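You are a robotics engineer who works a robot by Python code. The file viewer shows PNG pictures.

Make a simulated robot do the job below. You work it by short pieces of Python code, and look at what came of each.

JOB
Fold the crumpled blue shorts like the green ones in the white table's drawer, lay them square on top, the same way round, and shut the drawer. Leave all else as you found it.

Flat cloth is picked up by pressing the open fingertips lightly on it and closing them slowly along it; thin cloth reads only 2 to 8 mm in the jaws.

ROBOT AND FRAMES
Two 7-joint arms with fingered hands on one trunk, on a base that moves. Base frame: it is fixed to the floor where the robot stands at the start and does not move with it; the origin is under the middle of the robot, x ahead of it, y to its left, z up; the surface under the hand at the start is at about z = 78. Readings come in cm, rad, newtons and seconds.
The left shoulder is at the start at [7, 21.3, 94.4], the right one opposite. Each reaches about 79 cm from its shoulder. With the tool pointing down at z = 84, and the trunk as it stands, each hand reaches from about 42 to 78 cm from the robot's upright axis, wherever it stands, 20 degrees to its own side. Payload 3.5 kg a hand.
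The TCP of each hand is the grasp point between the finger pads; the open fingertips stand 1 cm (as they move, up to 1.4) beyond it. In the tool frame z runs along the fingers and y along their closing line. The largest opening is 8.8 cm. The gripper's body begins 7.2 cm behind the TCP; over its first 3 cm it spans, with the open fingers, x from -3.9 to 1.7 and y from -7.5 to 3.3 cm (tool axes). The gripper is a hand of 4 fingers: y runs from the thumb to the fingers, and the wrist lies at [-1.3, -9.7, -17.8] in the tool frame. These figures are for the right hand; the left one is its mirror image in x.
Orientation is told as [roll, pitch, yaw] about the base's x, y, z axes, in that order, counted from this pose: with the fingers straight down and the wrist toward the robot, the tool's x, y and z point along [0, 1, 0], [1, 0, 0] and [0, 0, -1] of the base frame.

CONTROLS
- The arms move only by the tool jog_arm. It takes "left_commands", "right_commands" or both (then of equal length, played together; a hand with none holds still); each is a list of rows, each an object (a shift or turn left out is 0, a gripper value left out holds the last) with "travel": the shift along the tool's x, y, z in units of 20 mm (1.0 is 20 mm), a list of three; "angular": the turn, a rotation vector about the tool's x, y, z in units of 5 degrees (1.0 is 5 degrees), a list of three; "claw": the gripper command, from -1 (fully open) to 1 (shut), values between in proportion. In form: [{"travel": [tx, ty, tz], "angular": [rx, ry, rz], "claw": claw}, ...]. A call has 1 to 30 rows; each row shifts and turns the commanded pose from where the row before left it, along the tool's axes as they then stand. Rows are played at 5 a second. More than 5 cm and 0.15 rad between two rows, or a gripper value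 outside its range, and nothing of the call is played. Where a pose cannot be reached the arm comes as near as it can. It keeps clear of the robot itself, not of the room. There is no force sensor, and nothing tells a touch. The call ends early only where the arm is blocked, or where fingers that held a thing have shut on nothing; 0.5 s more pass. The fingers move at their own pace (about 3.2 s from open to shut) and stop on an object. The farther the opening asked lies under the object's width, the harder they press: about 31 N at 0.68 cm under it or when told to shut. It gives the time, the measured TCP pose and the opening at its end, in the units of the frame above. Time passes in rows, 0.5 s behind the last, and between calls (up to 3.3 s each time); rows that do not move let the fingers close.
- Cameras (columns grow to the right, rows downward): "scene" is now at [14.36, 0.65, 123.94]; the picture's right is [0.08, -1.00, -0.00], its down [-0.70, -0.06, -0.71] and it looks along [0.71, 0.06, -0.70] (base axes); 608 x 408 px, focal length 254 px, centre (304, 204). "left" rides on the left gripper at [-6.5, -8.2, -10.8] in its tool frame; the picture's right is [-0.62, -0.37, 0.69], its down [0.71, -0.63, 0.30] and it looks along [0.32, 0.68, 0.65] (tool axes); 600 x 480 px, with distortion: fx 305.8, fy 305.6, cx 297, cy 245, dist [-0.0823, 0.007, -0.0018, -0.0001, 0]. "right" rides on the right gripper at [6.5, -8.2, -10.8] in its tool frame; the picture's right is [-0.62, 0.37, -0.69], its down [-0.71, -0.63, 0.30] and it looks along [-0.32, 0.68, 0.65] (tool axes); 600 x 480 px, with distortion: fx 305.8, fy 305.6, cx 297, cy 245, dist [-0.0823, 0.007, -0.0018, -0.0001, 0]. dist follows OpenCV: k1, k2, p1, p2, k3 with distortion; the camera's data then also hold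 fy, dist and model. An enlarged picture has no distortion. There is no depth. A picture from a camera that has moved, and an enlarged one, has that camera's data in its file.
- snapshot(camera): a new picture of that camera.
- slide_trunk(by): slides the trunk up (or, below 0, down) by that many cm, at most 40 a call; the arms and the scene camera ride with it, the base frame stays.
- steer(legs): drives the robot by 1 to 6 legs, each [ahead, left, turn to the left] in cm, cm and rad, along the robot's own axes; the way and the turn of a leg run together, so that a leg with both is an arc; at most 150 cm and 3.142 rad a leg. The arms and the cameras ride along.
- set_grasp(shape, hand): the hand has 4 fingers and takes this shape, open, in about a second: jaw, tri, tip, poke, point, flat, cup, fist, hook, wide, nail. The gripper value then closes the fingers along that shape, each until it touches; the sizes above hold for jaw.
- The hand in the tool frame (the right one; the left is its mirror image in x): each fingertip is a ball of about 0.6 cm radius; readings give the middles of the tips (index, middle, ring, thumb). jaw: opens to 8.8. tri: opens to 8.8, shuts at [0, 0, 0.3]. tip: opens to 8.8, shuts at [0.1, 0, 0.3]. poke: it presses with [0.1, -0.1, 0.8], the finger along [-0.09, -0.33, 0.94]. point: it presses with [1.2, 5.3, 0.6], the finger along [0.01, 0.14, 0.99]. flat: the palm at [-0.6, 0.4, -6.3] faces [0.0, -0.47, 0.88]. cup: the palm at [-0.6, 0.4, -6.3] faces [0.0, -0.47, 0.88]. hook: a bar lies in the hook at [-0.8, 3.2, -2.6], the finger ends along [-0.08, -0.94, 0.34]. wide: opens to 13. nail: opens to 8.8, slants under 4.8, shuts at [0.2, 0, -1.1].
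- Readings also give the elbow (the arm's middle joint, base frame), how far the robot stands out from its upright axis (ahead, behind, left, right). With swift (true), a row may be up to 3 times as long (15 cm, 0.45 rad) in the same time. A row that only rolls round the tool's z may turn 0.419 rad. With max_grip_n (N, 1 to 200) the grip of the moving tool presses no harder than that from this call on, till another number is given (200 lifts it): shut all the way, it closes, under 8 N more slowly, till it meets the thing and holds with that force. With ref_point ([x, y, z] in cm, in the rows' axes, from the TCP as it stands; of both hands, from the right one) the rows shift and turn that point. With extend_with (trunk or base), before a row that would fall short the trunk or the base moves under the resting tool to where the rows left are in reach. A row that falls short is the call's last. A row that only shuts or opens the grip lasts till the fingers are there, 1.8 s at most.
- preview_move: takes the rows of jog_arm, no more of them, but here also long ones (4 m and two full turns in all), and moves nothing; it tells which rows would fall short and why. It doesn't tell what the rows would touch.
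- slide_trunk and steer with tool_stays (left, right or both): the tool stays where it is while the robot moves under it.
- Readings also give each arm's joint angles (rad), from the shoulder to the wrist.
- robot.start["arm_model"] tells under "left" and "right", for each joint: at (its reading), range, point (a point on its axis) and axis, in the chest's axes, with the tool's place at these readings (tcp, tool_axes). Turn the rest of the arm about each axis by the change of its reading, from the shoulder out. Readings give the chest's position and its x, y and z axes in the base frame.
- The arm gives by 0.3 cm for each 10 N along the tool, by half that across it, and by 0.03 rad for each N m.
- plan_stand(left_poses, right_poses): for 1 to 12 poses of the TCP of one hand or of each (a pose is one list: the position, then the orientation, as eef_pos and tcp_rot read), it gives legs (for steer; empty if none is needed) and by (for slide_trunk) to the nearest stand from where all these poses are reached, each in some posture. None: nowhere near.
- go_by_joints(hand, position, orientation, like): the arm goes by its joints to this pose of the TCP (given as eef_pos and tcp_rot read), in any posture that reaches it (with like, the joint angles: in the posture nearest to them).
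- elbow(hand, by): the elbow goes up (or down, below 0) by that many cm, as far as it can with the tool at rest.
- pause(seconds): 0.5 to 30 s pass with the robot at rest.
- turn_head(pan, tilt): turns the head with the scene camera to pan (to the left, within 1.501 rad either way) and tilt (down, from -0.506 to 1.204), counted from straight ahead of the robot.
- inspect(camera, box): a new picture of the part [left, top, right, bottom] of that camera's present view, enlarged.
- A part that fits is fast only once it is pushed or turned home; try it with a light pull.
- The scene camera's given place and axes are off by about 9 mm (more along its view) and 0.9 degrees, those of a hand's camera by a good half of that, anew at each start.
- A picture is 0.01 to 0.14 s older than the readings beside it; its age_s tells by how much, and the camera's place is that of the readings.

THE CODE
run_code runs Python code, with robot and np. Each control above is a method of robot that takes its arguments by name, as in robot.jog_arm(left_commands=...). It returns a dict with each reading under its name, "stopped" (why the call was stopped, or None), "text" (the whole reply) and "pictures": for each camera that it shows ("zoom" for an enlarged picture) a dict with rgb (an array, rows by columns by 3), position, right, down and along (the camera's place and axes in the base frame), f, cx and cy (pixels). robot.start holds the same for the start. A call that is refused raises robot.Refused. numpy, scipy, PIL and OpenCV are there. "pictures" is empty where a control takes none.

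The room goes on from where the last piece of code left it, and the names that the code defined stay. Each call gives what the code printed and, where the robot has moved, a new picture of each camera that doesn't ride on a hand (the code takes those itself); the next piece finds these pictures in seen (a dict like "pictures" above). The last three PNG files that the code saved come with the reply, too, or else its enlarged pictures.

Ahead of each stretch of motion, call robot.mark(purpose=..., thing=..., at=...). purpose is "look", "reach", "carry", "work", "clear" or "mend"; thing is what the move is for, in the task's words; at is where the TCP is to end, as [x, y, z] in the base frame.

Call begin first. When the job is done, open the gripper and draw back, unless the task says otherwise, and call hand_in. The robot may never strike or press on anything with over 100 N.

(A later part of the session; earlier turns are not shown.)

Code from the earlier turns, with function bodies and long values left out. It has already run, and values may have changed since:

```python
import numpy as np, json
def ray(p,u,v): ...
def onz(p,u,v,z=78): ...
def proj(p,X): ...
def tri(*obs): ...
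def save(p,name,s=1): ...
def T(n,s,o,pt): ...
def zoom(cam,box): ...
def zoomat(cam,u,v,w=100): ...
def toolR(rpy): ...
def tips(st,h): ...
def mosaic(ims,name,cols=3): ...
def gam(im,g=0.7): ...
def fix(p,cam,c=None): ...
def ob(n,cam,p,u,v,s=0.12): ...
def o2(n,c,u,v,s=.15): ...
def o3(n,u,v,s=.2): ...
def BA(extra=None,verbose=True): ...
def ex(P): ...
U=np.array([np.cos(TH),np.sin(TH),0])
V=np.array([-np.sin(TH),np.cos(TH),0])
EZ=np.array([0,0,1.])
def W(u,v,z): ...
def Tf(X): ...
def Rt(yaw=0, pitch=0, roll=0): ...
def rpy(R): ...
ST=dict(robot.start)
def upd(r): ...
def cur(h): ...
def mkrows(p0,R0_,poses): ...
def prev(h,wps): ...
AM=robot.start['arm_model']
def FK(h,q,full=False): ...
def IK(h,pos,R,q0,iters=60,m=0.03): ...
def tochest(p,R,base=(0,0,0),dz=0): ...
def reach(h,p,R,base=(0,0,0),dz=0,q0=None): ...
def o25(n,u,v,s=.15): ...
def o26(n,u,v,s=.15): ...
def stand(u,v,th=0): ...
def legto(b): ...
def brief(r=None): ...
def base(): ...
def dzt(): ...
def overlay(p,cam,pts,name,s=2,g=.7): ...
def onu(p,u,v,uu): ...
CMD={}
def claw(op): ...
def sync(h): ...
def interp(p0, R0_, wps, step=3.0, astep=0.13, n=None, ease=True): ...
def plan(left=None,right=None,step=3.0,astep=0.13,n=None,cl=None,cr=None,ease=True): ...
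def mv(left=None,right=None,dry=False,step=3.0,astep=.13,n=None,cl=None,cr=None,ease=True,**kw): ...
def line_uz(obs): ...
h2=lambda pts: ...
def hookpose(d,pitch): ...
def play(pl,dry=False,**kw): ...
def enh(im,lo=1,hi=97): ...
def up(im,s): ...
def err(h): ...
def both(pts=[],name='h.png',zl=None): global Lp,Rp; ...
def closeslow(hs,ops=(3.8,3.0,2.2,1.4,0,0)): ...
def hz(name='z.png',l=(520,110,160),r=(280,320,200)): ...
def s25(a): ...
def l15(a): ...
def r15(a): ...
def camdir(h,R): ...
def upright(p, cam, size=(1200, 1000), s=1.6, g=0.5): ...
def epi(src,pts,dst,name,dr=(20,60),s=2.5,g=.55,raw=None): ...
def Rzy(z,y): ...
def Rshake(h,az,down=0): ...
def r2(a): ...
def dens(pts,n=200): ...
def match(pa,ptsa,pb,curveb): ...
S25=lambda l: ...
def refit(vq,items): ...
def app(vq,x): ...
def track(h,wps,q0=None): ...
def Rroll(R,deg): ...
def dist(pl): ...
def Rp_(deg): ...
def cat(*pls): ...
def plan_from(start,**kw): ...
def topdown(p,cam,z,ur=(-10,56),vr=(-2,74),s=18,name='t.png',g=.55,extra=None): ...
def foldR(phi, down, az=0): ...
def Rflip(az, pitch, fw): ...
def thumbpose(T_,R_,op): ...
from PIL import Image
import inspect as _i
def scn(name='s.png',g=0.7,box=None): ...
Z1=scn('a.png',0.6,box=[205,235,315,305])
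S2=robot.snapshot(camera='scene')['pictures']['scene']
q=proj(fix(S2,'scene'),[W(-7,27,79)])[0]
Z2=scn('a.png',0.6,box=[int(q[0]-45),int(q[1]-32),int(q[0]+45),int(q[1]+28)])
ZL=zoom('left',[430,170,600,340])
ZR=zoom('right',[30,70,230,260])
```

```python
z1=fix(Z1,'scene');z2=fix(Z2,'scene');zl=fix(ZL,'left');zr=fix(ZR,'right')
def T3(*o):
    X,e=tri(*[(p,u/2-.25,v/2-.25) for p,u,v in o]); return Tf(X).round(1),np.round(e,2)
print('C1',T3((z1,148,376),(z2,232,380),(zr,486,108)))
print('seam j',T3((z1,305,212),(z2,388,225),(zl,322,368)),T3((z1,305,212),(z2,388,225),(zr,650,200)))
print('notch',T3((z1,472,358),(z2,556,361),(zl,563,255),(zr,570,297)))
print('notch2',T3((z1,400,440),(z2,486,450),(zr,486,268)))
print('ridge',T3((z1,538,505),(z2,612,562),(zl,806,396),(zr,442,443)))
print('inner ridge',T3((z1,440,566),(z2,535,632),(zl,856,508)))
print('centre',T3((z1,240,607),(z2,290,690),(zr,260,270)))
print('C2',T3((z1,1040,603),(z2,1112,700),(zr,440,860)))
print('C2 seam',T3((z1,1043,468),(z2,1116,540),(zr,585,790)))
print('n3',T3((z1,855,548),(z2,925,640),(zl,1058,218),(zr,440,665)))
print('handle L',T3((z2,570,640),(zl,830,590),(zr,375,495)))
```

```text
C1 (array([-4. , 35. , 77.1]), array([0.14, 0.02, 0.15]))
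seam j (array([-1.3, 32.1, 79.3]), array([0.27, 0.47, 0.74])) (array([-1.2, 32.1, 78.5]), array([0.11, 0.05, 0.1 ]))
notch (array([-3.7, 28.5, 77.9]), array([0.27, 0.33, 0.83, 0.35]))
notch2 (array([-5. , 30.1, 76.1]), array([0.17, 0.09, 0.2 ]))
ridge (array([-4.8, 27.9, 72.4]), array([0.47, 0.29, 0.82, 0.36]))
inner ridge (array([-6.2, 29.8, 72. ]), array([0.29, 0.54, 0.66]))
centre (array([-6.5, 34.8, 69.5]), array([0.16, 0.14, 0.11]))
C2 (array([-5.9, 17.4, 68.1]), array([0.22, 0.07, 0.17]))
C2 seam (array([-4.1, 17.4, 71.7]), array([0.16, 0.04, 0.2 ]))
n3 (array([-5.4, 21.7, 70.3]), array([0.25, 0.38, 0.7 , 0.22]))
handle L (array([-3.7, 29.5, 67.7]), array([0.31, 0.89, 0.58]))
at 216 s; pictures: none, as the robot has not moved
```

```python
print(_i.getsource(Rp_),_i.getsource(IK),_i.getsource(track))
print([j['range'] for j in robot.start['arm_model']['left']['joints']] if 'joints' in robot.start['arm_model']['left'] else robot.start['arm_model']['left'].keys())
for az,pi,fw in [(-90,45,-25),(-80,45,-20),(-70,45,-15),(-70,45,0),(-60,55,-15),(-80,40,-10),(-50,60,-10)]:
    R=Rflip(az,pi,fw)
    print(az,pi,fw,reach('left',W(-4,34,77),R), (np.array([U,V,EZ])@R).T.round(2).tolist())
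```

```text
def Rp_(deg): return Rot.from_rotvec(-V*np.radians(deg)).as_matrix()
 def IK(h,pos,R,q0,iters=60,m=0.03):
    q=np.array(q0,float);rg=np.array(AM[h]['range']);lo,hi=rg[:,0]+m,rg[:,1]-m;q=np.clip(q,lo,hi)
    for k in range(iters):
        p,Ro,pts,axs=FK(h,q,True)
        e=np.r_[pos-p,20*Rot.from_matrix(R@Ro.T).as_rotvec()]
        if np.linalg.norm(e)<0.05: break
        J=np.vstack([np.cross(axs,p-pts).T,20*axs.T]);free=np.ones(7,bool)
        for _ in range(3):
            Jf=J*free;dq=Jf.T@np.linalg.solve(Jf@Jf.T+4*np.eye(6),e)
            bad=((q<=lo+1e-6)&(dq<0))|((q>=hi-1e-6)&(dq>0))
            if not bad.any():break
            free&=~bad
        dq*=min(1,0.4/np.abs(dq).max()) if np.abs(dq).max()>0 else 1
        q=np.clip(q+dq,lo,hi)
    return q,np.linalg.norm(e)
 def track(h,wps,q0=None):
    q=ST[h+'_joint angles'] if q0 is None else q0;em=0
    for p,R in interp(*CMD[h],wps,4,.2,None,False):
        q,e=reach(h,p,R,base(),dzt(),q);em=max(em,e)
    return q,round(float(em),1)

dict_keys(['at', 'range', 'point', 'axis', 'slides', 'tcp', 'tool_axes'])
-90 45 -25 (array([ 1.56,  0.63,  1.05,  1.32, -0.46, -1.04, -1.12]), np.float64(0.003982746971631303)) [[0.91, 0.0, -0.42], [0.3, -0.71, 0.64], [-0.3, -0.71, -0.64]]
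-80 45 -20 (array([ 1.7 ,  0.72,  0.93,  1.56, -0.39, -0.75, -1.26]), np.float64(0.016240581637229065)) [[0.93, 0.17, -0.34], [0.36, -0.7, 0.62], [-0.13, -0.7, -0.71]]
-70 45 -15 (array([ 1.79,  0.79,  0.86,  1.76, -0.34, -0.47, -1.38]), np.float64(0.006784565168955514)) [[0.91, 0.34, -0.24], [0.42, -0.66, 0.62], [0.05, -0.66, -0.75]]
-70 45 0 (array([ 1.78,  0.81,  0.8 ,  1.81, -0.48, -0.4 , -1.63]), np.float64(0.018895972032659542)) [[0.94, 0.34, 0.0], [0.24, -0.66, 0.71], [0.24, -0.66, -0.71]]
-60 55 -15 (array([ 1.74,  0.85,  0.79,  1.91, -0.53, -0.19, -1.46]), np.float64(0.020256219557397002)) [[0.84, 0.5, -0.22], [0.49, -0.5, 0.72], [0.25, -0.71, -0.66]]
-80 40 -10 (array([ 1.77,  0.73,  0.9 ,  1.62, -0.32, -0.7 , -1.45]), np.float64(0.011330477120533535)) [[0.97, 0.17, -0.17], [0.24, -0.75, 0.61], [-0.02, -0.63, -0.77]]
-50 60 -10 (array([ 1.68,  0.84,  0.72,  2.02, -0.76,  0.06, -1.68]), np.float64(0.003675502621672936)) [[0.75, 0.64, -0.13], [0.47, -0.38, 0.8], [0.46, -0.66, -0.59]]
at 216 s; pictures: none, as the robot has not moved
```

```python
print(np.round(AM['left']['range'],2))
for az,pi,fw in [(-90,45,15),(-90,45,25),(-80,45,15),(-80,45,10),(-90,35,25),(-80,35,20),(-85,40,18),(-80,-20,30),(-80,-30,40),(-80,-10,50),(-70,-20,45)]:
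    R=Rflip(az,pi,fw)
    p=W(-4,34,77) if pi>0 else W(-7,18,74)
    q,e=reach('left',p,R)
    print(az,pi,fw,q.round(2),round(e,2), (np.array([U,V,EZ])@R).T.round(2).tolist())
```

```text
[[-1.15  2.97]
 [-0.4   2.57]
 [-2.57  2.57]
 [ 0.03  2.51]
 [-1.47  1.47]
 [-2.01  2.01]
 [-3.    3.  ]]
-90 45 15 [ 1.71  0.7   0.84  1.55 -0.57 -0.82 -1.8 ] 0.01 [[0.97, 0.0, 0.26], [-0.18, -0.71, 0.68], [0.18, -0.71, -0.68]]
-90 45 25 [ 1.74  0.71  0.8   1.59 -0.6  -0.77 -1.97] 0.01 [[0.91, 0.0, 0.42], [-0.3, -0.71, 0.64], [0.3, -0.71, -0.64]]
-80 45 15 [ 1.74  0.76  0.78  1.7  -0.6  -0.59 -1.84] 0.0 [[0.95, 0.17, 0.25], [-0.06, -0.7, 0.71], [0.3, -0.7, -0.65]]
-80 45 10 [ 1.74  0.76  0.81  1.68 -0.56 -0.61 -1.75] 0.0 [[0.97, 0.17, 0.17], [-0.0, -0.7, 0.72], [0.24, -0.7, -0.68]]
-90 35 25 [ 1.87  0.74  0.8   1.73 -0.33 -0.63 -2.07] 0.03 [[0.91, 0.0, 0.42], [-0.24, -0.82, 0.52], [0.35, -0.57, -0.74]]
-80 35 20 [ 1.86  0.79  0.79  1.82 -0.36 -0.46 -1.97] 0.02 [[0.93, 0.17, 0.34], [-0.06, -0.81, 0.59], [0.37, -0.56, -0.74]]
-85 40 18 [ 1.8   0.75  0.81  1.7  -0.46 -0.64 -1.91] 0.0 [[0.95, 0.09, 0.31], [-0.14, -0.76, 0.63], [0.29, -0.64, -0.71]]
-80 -20 30 [ 2.12 -0.15  1.16  1.79  0.82  0.2  -1.2 ] 0.0 [[0.85, 0.17, 0.49], [0.31, -0.93, -0.21], [0.42, 0.34, -0.84]]
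-80 -30 40 [ 2.15 -0.34  1.17  1.74  1.04  0.26 -1.03] 0.01 [[0.75, 0.17, 0.63], [0.44, -0.85, -0.29], [0.49, 0.49, -0.72]]
-80 -10 50 [ 2.02 -0.08  1.1   2.05  0.72  0.83 -1.31] 0.0 [[0.63, 0.17, 0.75], [0.24, -0.97, 0.02], [0.74, 0.17, -0.66]]
-70 -20 45 [ 2.13 -0.25  1.13  1.93  0.97  0.6  -0.85] 0.01 [[0.66, 0.34, 0.66], [0.47, -0.88, -0.01], [0.58, 0.32, -0.75]]
at 216 s; pictures: none, as the robot has not moved
```

```python
Rb=Rflip(-83,44,22)
Tb=W(-4.2,39.3,76.4)
pb,_,_=thumbpose(Tb,Rb,4.0)
print(Tf(pb))
way=[(W(-11,46,88),Rflip(-55,38,10)),(pb+W(-1.5,3,2)-W(0,0,0),Rb),(pb,Rb)]
print(mv(left=way,dry=True))
robot.mark(purpose='reach',thing='blue shorts, top waist corner',at=list(map(float,W(-4,33,77.5))))
mv(left=way,step=3,cl=claw(4.0)); brief()
print(Tf(tips(ST,'left')))
both(); S=scn(box=[200,140,320,220])
```

```text
[-4.78 37.66 78.38]
every row is in reach
left [-4.81 37.57 78.29] rot [  30.2  -42.7 -104.1] open 3.99 q [ 1.36  0.87  0.96  1.16 -0.83 -1.   -1.82]
right [-11.66  -0.44  95.02] rot [  0.1 -14.9  34.2] open 4.94 q [ 1.46  1.2   2.2   2.22  1.18  0.09 -1.14]
base [-58.95  18.86] -0.1 chest z 104.21 t 218.5 stopped None
[[-5.6  35.54 79.62]
 [-4.47 35.64 80.11]
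 [-3.14 35.9  80.97]
 [-4.31 39.27 76.4 ]]
at 219 s; pictures: scene, h.png, s.png
```

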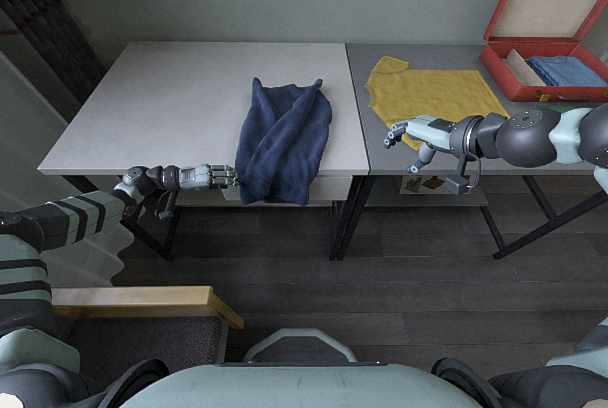

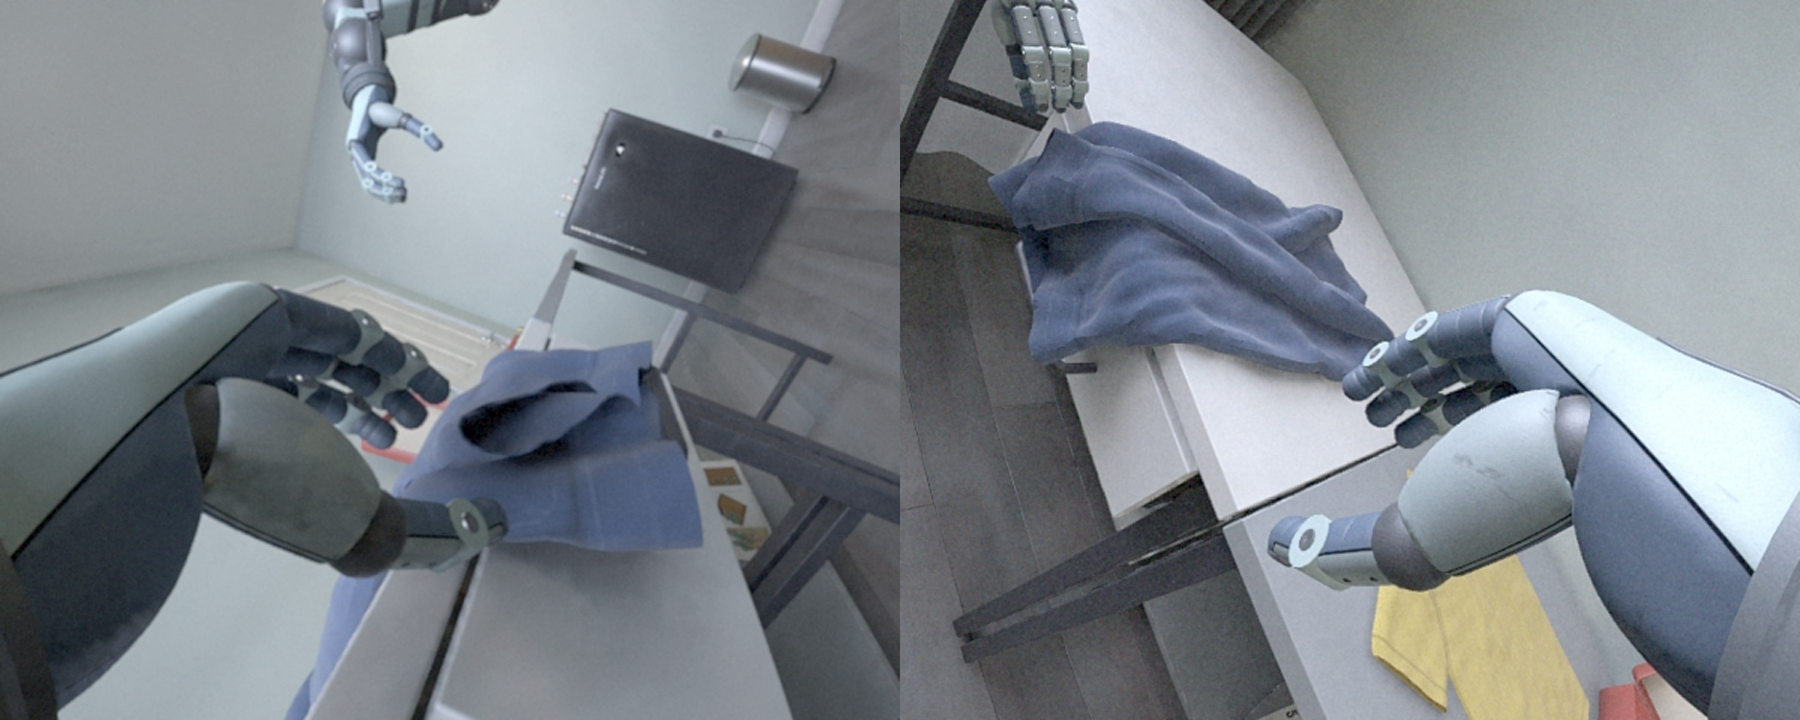

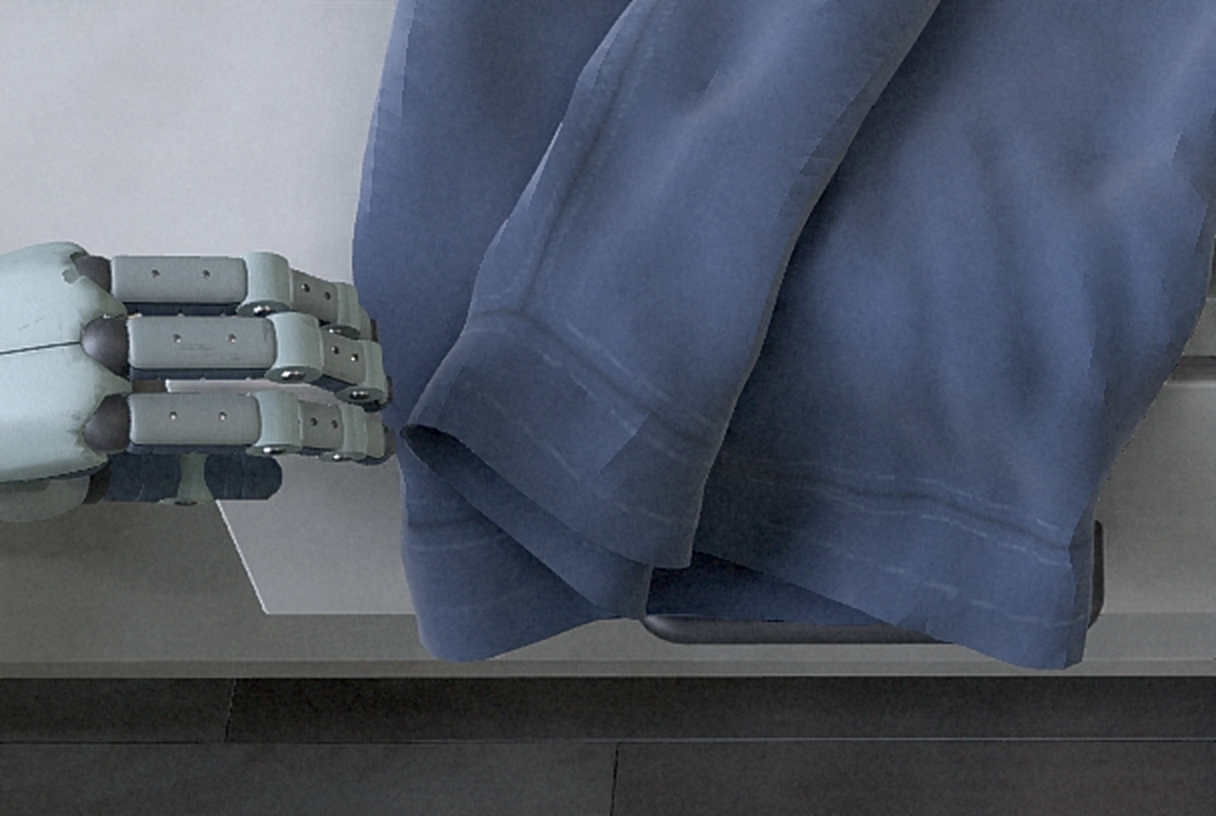

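```python
ZL=zoom('left',[230,200,490,400])
pts=[W(-4.3,39.3,76.4),W(-4.2,36,76.2),W(-3.9,34.5,76.1),W(-3.5,33.0,76.2)]
pts2=[W(-4,35,77.1),W(-6.5,34.8,69.5),W(-4.8,27.9,72.4),W(-5.9,17.4,68.1)]
im=overlay(ZL,'left',pts+pts2,'a.png',2,0.6)
print(proj(fix(ZL,'left'),pts+pts2)*2)
tp=tips(ST,'left')
print(proj(fix(S,'scene'),list(tp))*2)
print(proj(fix(ZL,'left'),list(tp))*2)
```

```text
[[ 423.97  681.64]
 [ 498.21  515.28]
 [ 517.49  474.57]
 [ 517.88  440.25]
 [ 439.5   456.83]
 [1155.83  540.39]
 [ 808.87  319.24]
 [ 997.76  164.45]]
[[356.29 414.84]
 [354.73 367.72]
 [344.27 304.87]
 [247.87 450.99]]
[[277.23 291.61]
 [215.89 356.56]
 [122.36 425.42]
 [424.67 678.85]]
at 219 s; pictures: a.png
```

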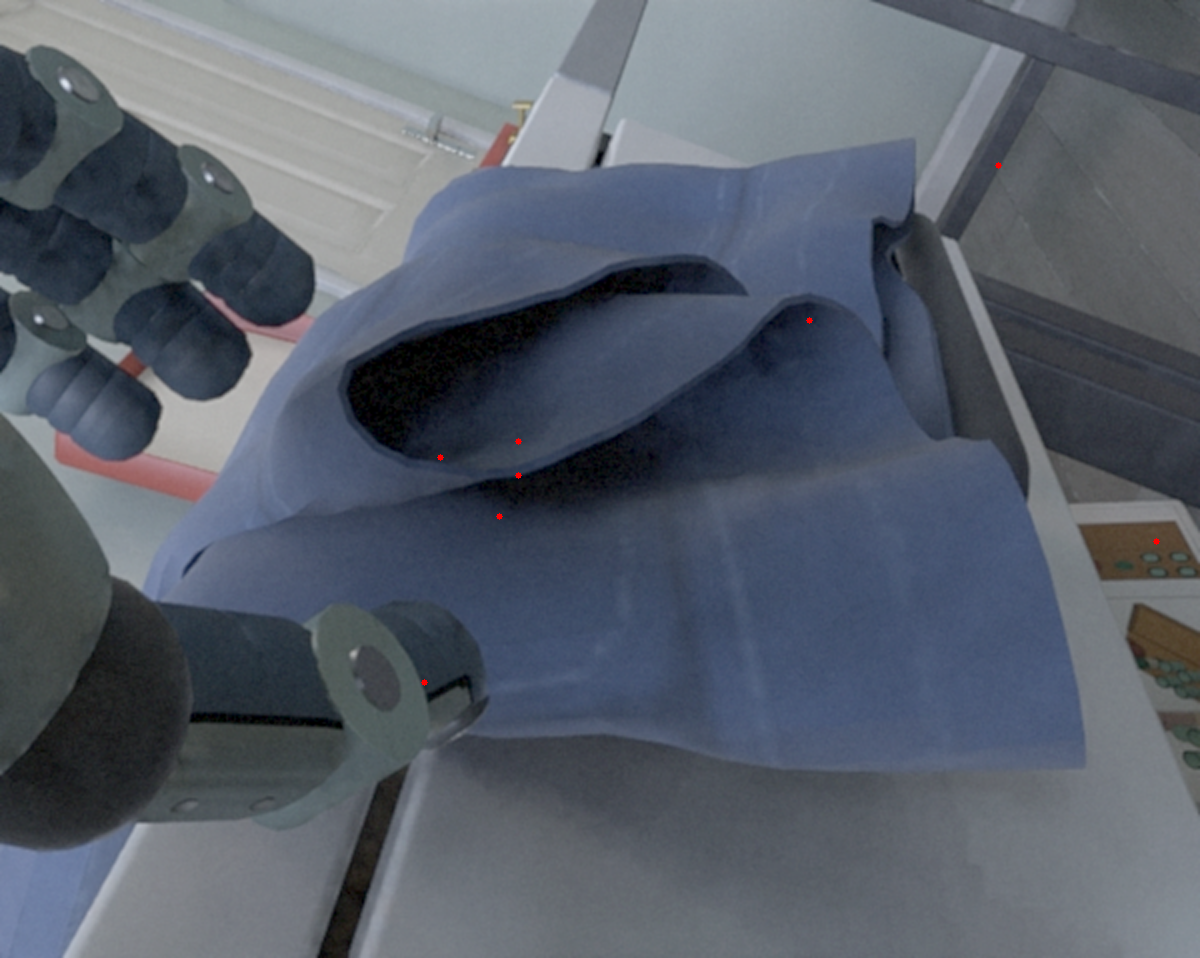

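```python
zl=fix(ZL,'left')
def onv(p,u,v,vv):
    o,d=ray(p,u,v); t=(vv-Tf(o)[1])/(d@V); return o+t*d
for px,vv in [((345,400),35),((470,478),34.5),((650,410),32),((560,515),35.5),((580,485),33.3),((540,470),32.8),((1080,765),35.3)]:
    print(px,Tf(onv(zl,px[0]/2,px[1]/2,vv)).round(2))
s_=fix(S,'scene')
print(T3((zl,345,400),(s_,402,432)),T3((zl,1070,700),(s_,430,655)),T3((zl,425,679),(s_,262,478)))
```

```text
(345, 400) [-4.23 35.   78.47]
(470, 478) [-3.57 34.5  76.64]
(650, 410) [-4.21 32.   74.62]
(560, 515) [-4.22 35.5  75.51]
(580, 485) [-3.4  33.3  75.21]
(540, 470) [-3.07 32.8  75.75]
(1080, 765) [-3.74 35.3  69.04]
(array([-4.6, 35. , 78.2]), array([0.39, 0.39])) (array([-5.4, 35.8, 69.5]), array([0.71, 0.71])) (array([-4.6, 39.1, 76.2]), array([0.39, 0.39]))
at 219 s; pictures: none, as the robot has not moved
```

```python
seq=[thumbpose(W(-4.3,37.6,75.9),Rb,4.9),thumbpose(W(-4.3,36,75.5),Rb,5.0),thumbpose(W(-3.9,34.4,75.3),Rb,4.9),thumbpose(W(-3.5,33.3,75.6),Rb,4.4),thumbpose(W(-3.3,32.7,76.0),Rb,3.6)]
play({'left':seq}); brief()
print(Tf(tips(ST,'left')))
ZL=zoom('left',[200,200,460,400]); Image.fromarray(gam(ZL['rgb'],.6)).resize((1000,800)).save('a.png')
S=scn(box=[200,140,320,220])
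```

```text
left [-3.86 31.07 77.83] rot [  30.2  -42.7 -103.9] open 2.5 q [ 1.41  0.75  0.89  1.22 -0.79 -0.83 -1.87]
right [-11.66  -0.46  95.01] rot [  0.1 -14.9  34.2] open 4.94 q [ 1.46  1.2   2.2   2.22  1.18  0.09 -1.14]
base [-58.95  18.86] -0.1 chest z 104.21 t 220.7 stopped None
[[-4.46 29.54 78.6 ]
 [-3.26 29.7  79.27]
 [-2.05 30.3  79.69]
 [-3.53 32.01 76.55]]
at 221 s; pictures: scene, a.png, s.png
```

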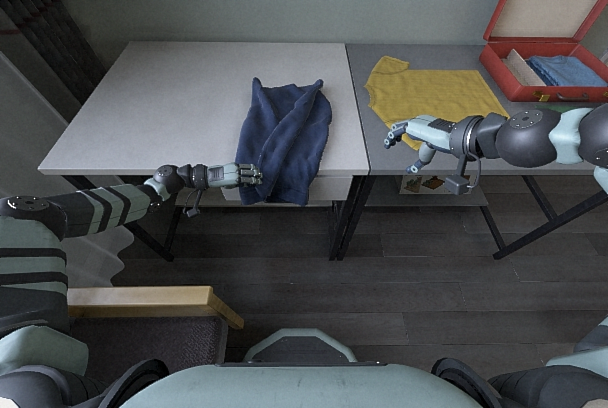

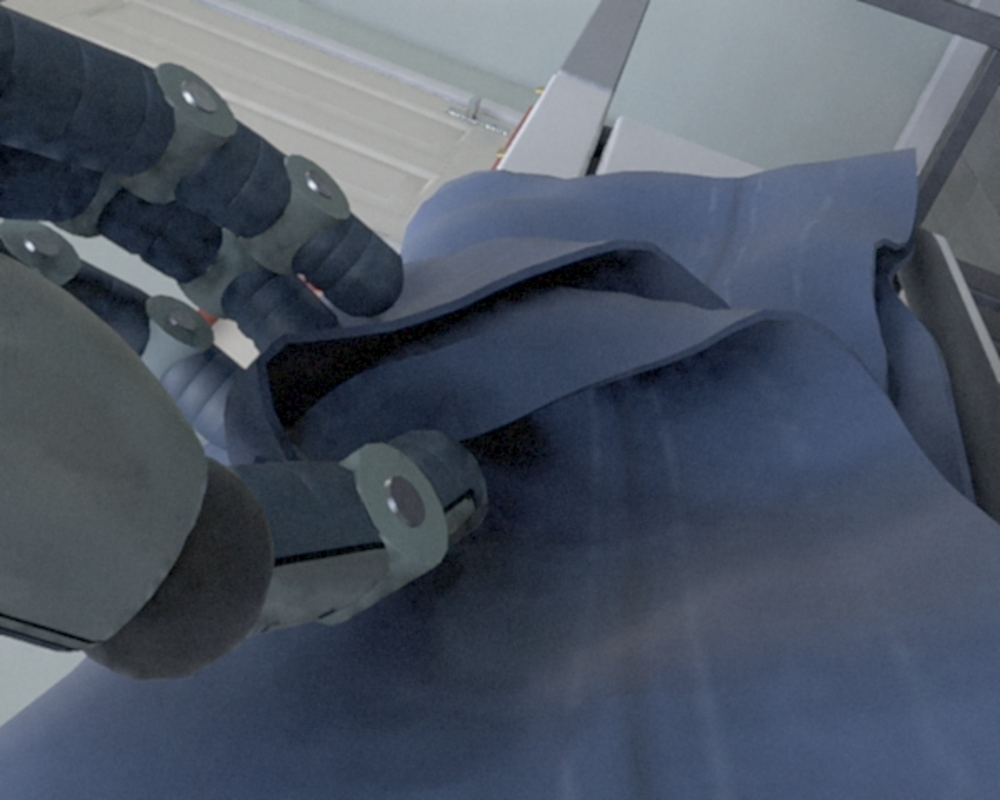

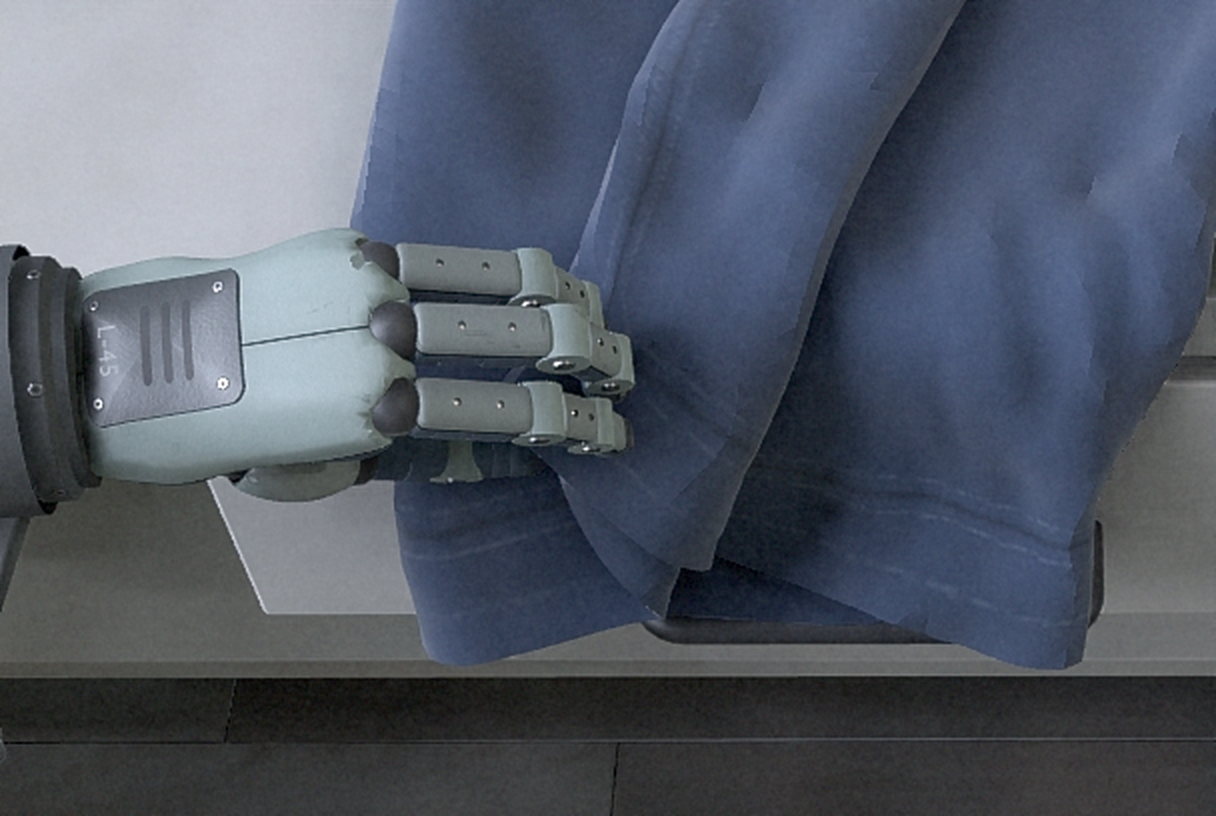

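```python
p0,_=CMD['left']
x=Rb[:,0]
p1=p0+1.15*x
play({'left':[(p0+0.6*x,Rb,claw(3.2)),(p1,Rb,claw(3.0)),(p1,Rb,claw(2.2)),(p1,Rb,claw(1.3)),(p1,Rb,1.0),(p1,Rb,1.0)]},max_grip_n=14); brief()
robot.mark(purpose='work',thing='blue shorts: lay the top waist corner on the lower one',at=list(map(float,W(-7,18,74))))
mv(left=[(W(-5,28.5,82),Rflip(-83,32,24))],step=2.0); brief()
ZL=zoom('left',[170,170,490,430]); Image.fromarray(gam(ZL['rgb'],.6)).resize((1000,800)).save('a.png')
S=scn(box=[200,120,350,220])
```

```text
left [-2.78 31.19 78.25] rot [  30.2  -42.8 -103.9] open 1.09 q [ 1.39  0.73  0.92  1.16 -0.79 -0.86 -1.84]
right [-11.68  -0.46  95.01] rot [  0.1 -14.9  34.2] open 4.94 q [ 1.46  1.2   2.2   2.22  1.18  0.09 -1.14]
base [-58.95  18.86] -0.1 chest z 104.21 t 223.0 stopped None
left [-4.98 28.42 81.92] rot [ 28.2 -31.8 -98.2] open 0.82 q [ 1.81  0.78  0.66  1.63 -0.5  -0.5  -2.01]
right [-11.66  -0.47  95.  ] rot [  0.2 -14.9  34.2] open 4.94 q [ 1.46  1.2   2.2   2.22  1.18  0.09 -1.15]
base [-58.95  18.86] -0.1 chest z 104.21 t 224.6 stopped None
at 225 s; pictures: scene, a.png, s.png
```

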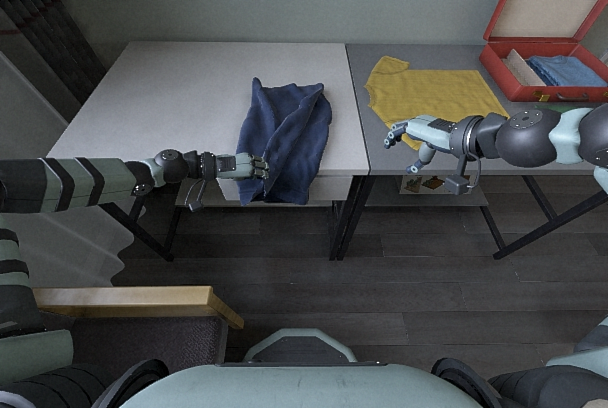

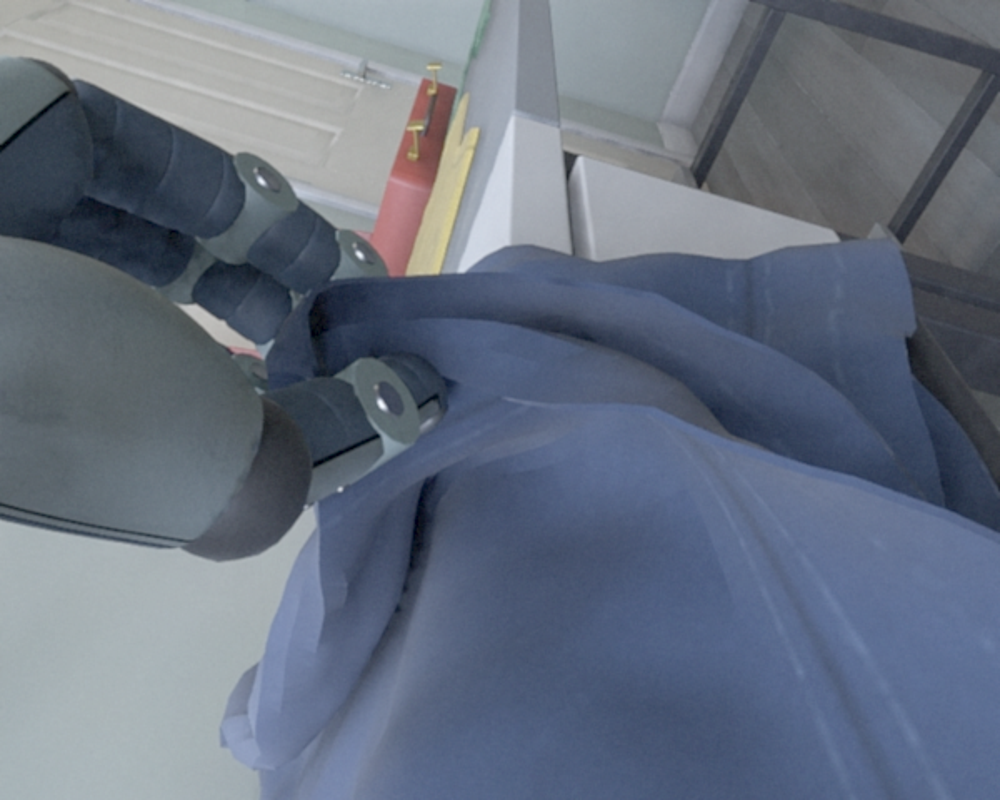

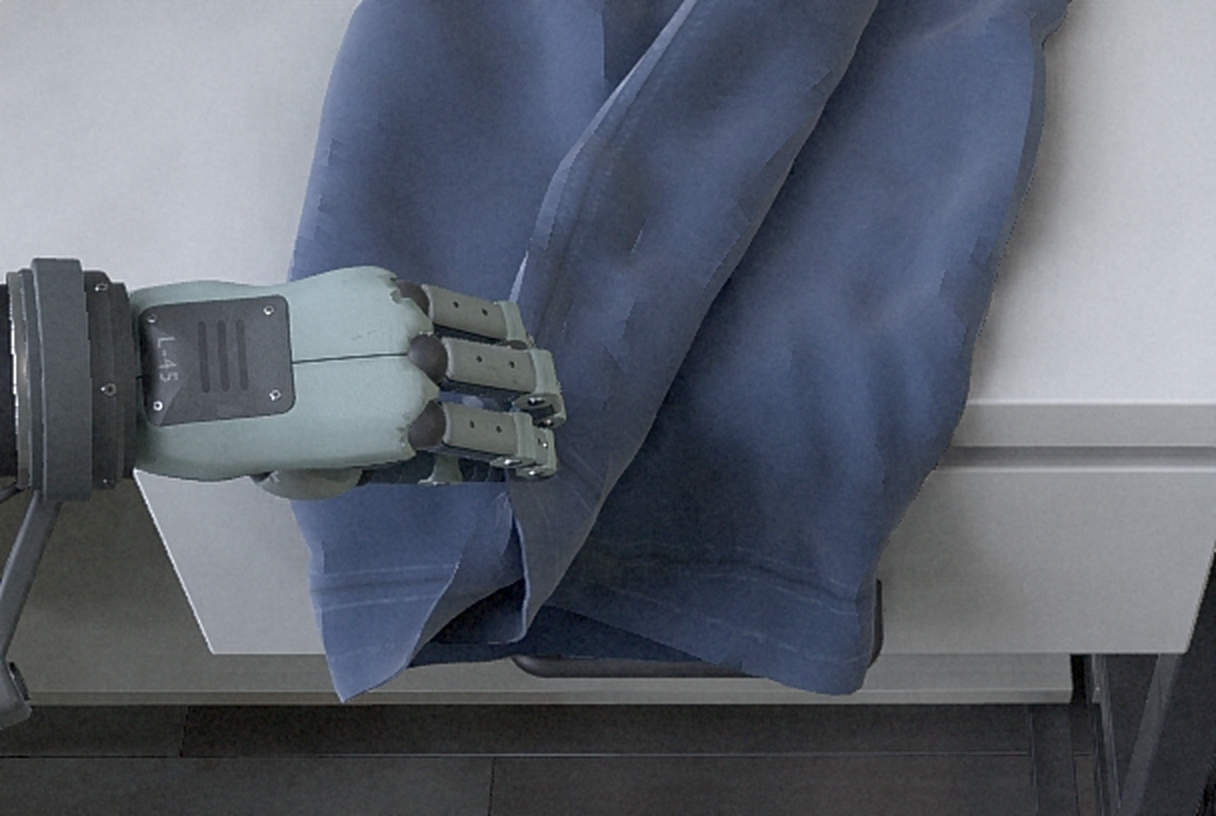

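```python
print(Tf(cur('left')[0]),Tf(CMD['left'][0]))
way=[(W(-7,24,84),Rflip(-82,10,28)),(W(-8.5,20.3,81.5),Rflip(-80,-12,34)),(W(-8.6,18.8,77.5),Rflip(-80,-24,40))]
print(mv(left=way,dry=True))
robot.mark(purpose='work',thing='blue shorts: lay the top waist corner on the lower one',at=list(map(float,way[-1][0])))
mv(left=way,step=2.0); brief()
both(); S=scn(box=[190,60,400,220])
```

```text
[-4.98 28.42 81.92] [-5.  28.5 82. ]
every row is in reach
left [-8.57 18.7  77.41] rot [ 40.3  12.  -66.9] open 0.73 q [ 2.12 -0.09  0.76  1.93  0.62  0.51 -1.13]
right [-11.66  -0.47  95.  ] rot [  0.2 -14.9  34.2] open 4.94 q [ 1.46  1.2   2.2   2.22  1.19  0.09 -1.14]
base [-58.95  18.86] -0.1 chest z 104.11 t 227.5 stopped None
at 228 s; pictures: scene, h.png, s.png
```

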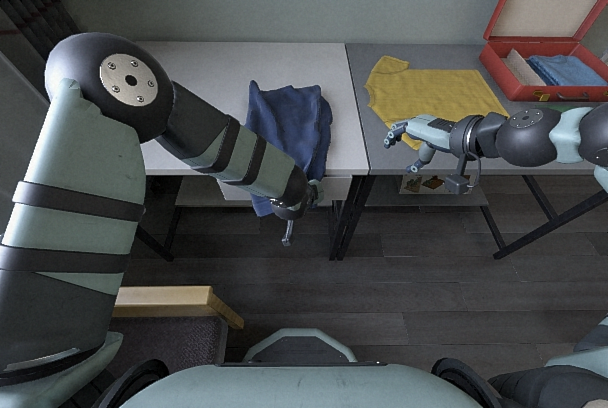

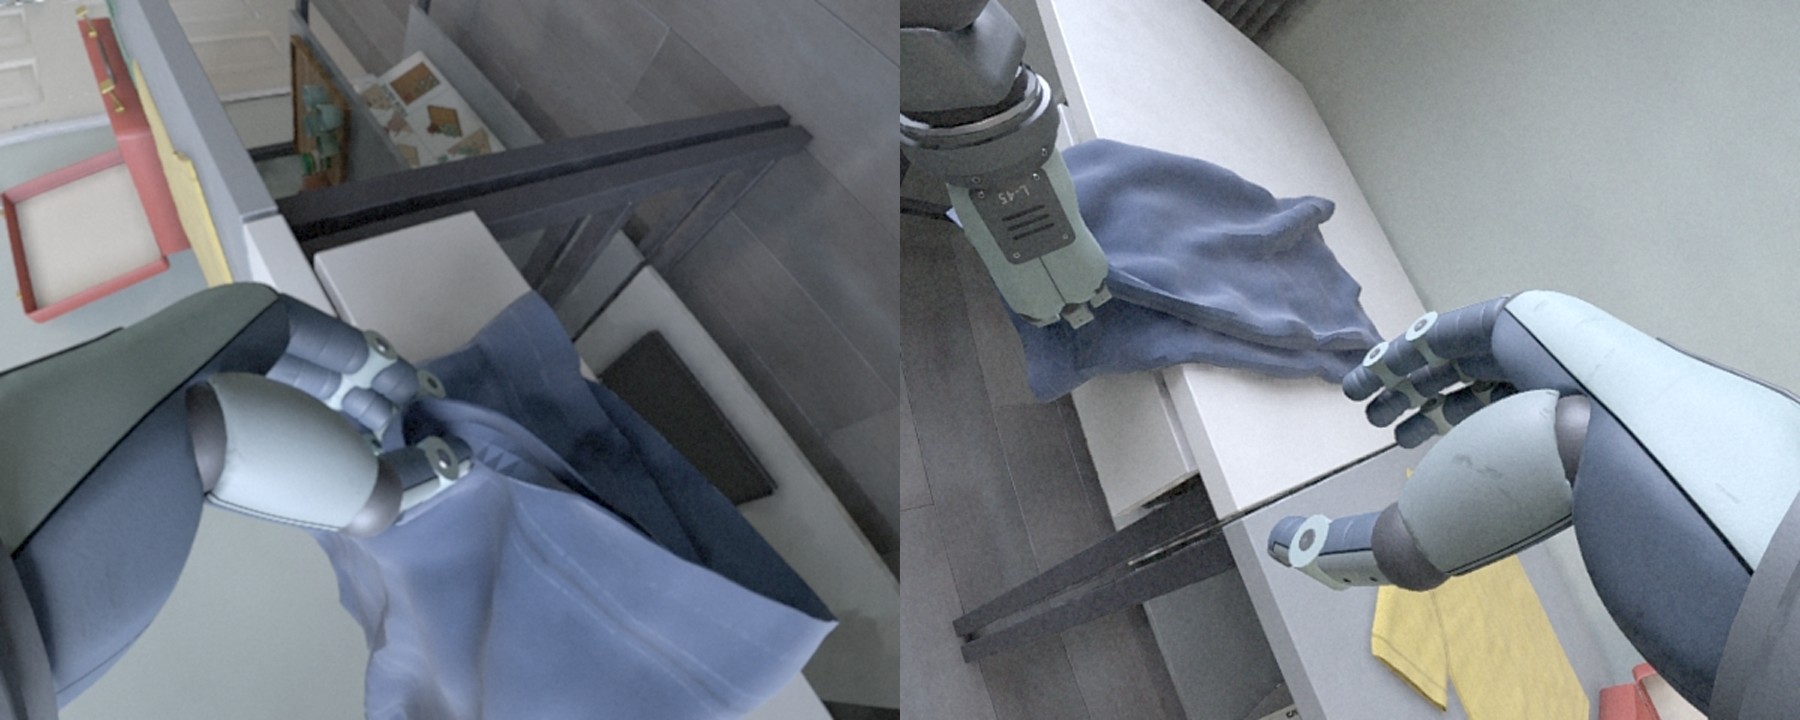

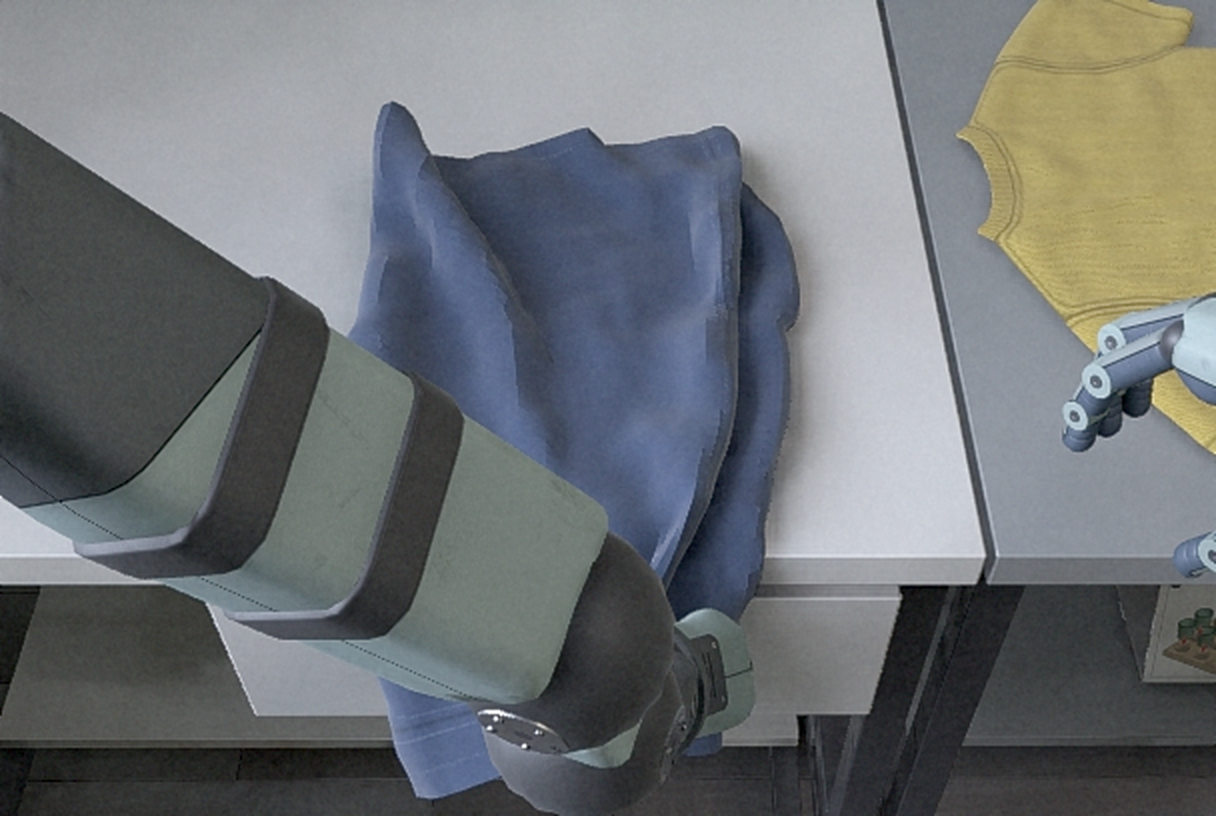

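```python
p0,R0=CMD['left']
D=lambda u,v,z: u*U+v*V+z*EZ
robot.mark(purpose='clear',thing='blue shorts',at=list(map(float,W(-13,16,82))))
play({'left':[(p0+D(0,-0.4,-1.2),R0,1.0),(p0+D(0,-0.8,-2.0),R0,claw(2.0)),(p0+D(-0.3,-1.2,-2.0),R0,claw(3.5)),(p0+D(-1.3,-2.0,-1.0),R0,claw(4.0)),(p0+D(-3.0,-2.8,1.0),R0,claw(4.0))]})
Rc=Rflip(-62,48,15)
way=[(W(-15,17,83),Rflip(-78,-15,35)),(W(-17,30,86),Rflip(-70,18,25)),(W(-14,42,80),Rc)]
print(mv(left=way,dry=True))
robot.mark(purpose='reach',thing='blue shorts, waistband at the centre fold',at=list(map(float,W(-7,33,73))))
mv(left=way,step=3.5,astep=0.14,cl=claw(4.5)); brief()
both(); S=scn(box=[190,60,400,220])
```

```text
every row is in reach
left [-14.08  41.96  79.91] rot [ 22.7 -52.9 -79.8] open 4.35 q [ 1.56  1.26  0.59  1.76 -0.9  -0.66 -1.98]
right [-11.68  -0.39  95.02] rot [  0.1 -14.9  34.2] open 4.94 q [ 1.46  1.2   2.2   2.22  1.18  0.09 -1.15]
base [-58.95  18.86] -0.1 chest z 104.16 t 232.4 stopped None
at 232 s; pictures: scene, h.png, s.png
```

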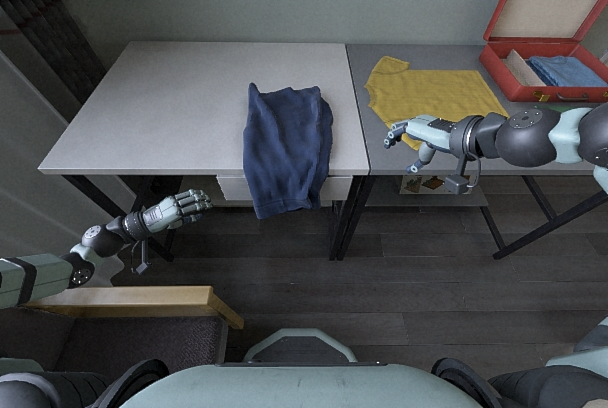

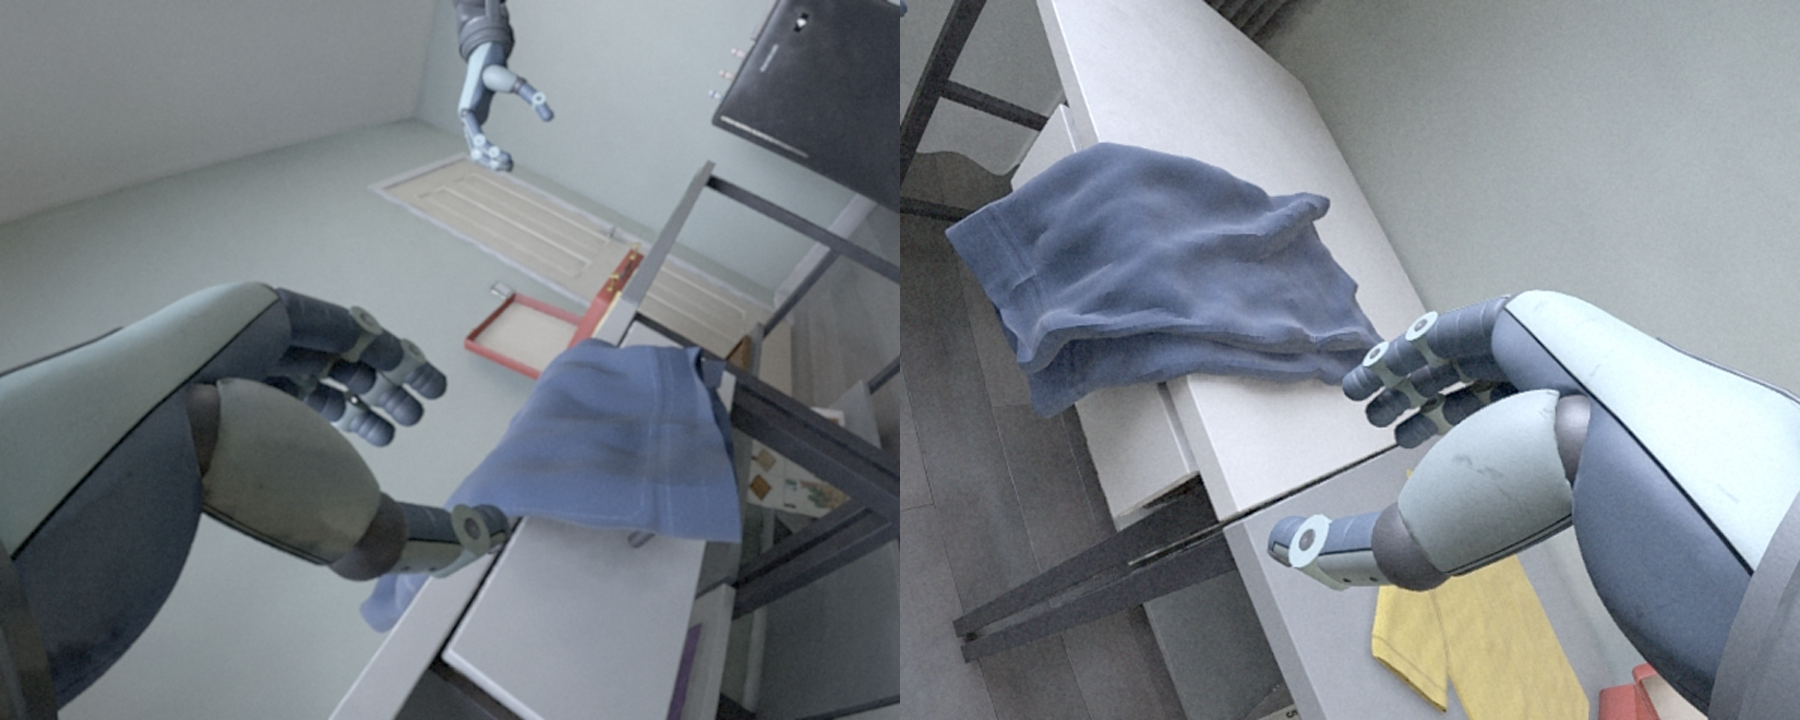

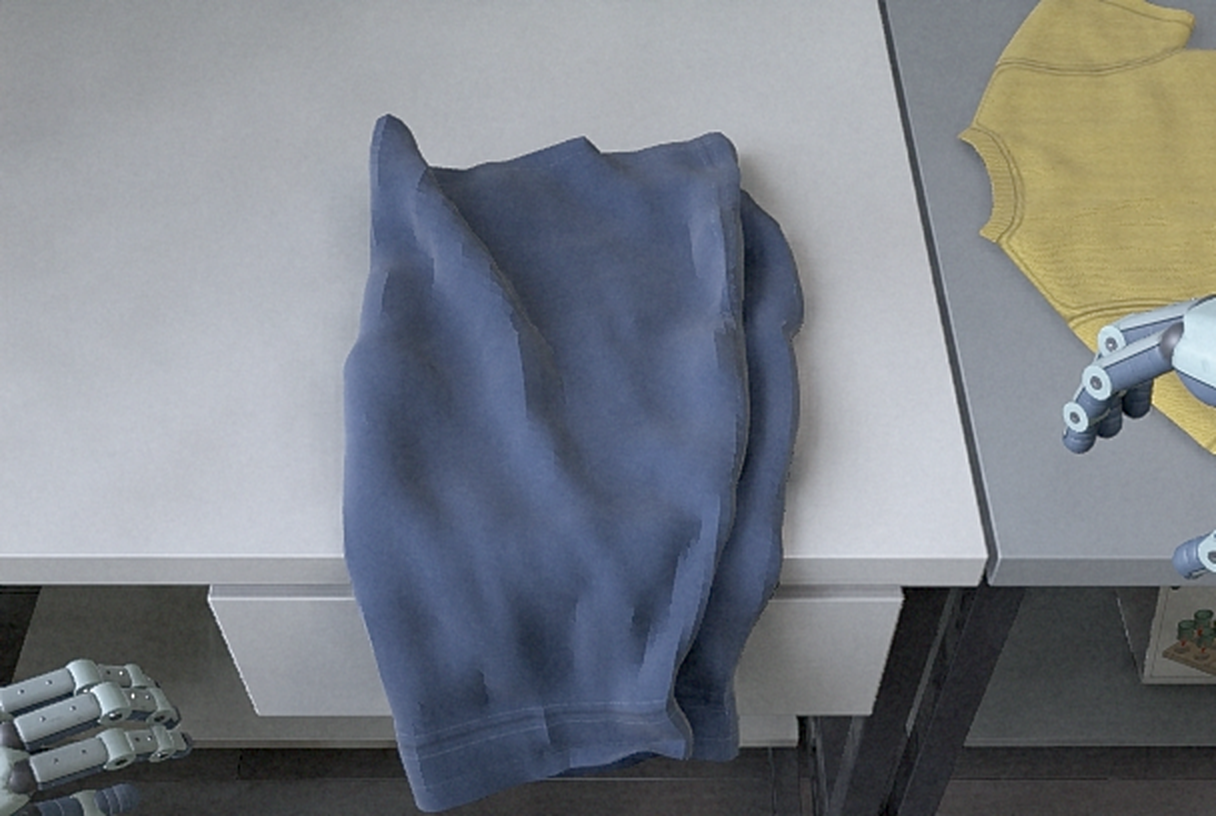

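```python
Z2=scn('s.png',0.6,box=[235,165,345,235])
ZL=zoom('left',[350,200,560,390]); ZR=zoom('right',[10,110,230,300])
for z,nm in((ZL,'a.png'),(ZR,'b.png')):
    Image.fromarray(gam(z['rgb'],0.6)).resize((z['rgb'].shape[1]*2,z['rgb'].shape[0]*2),Image.LANCZOS).save(nm)
```

```text
at 232 s; pictures: s.png, a.png, b.png
```

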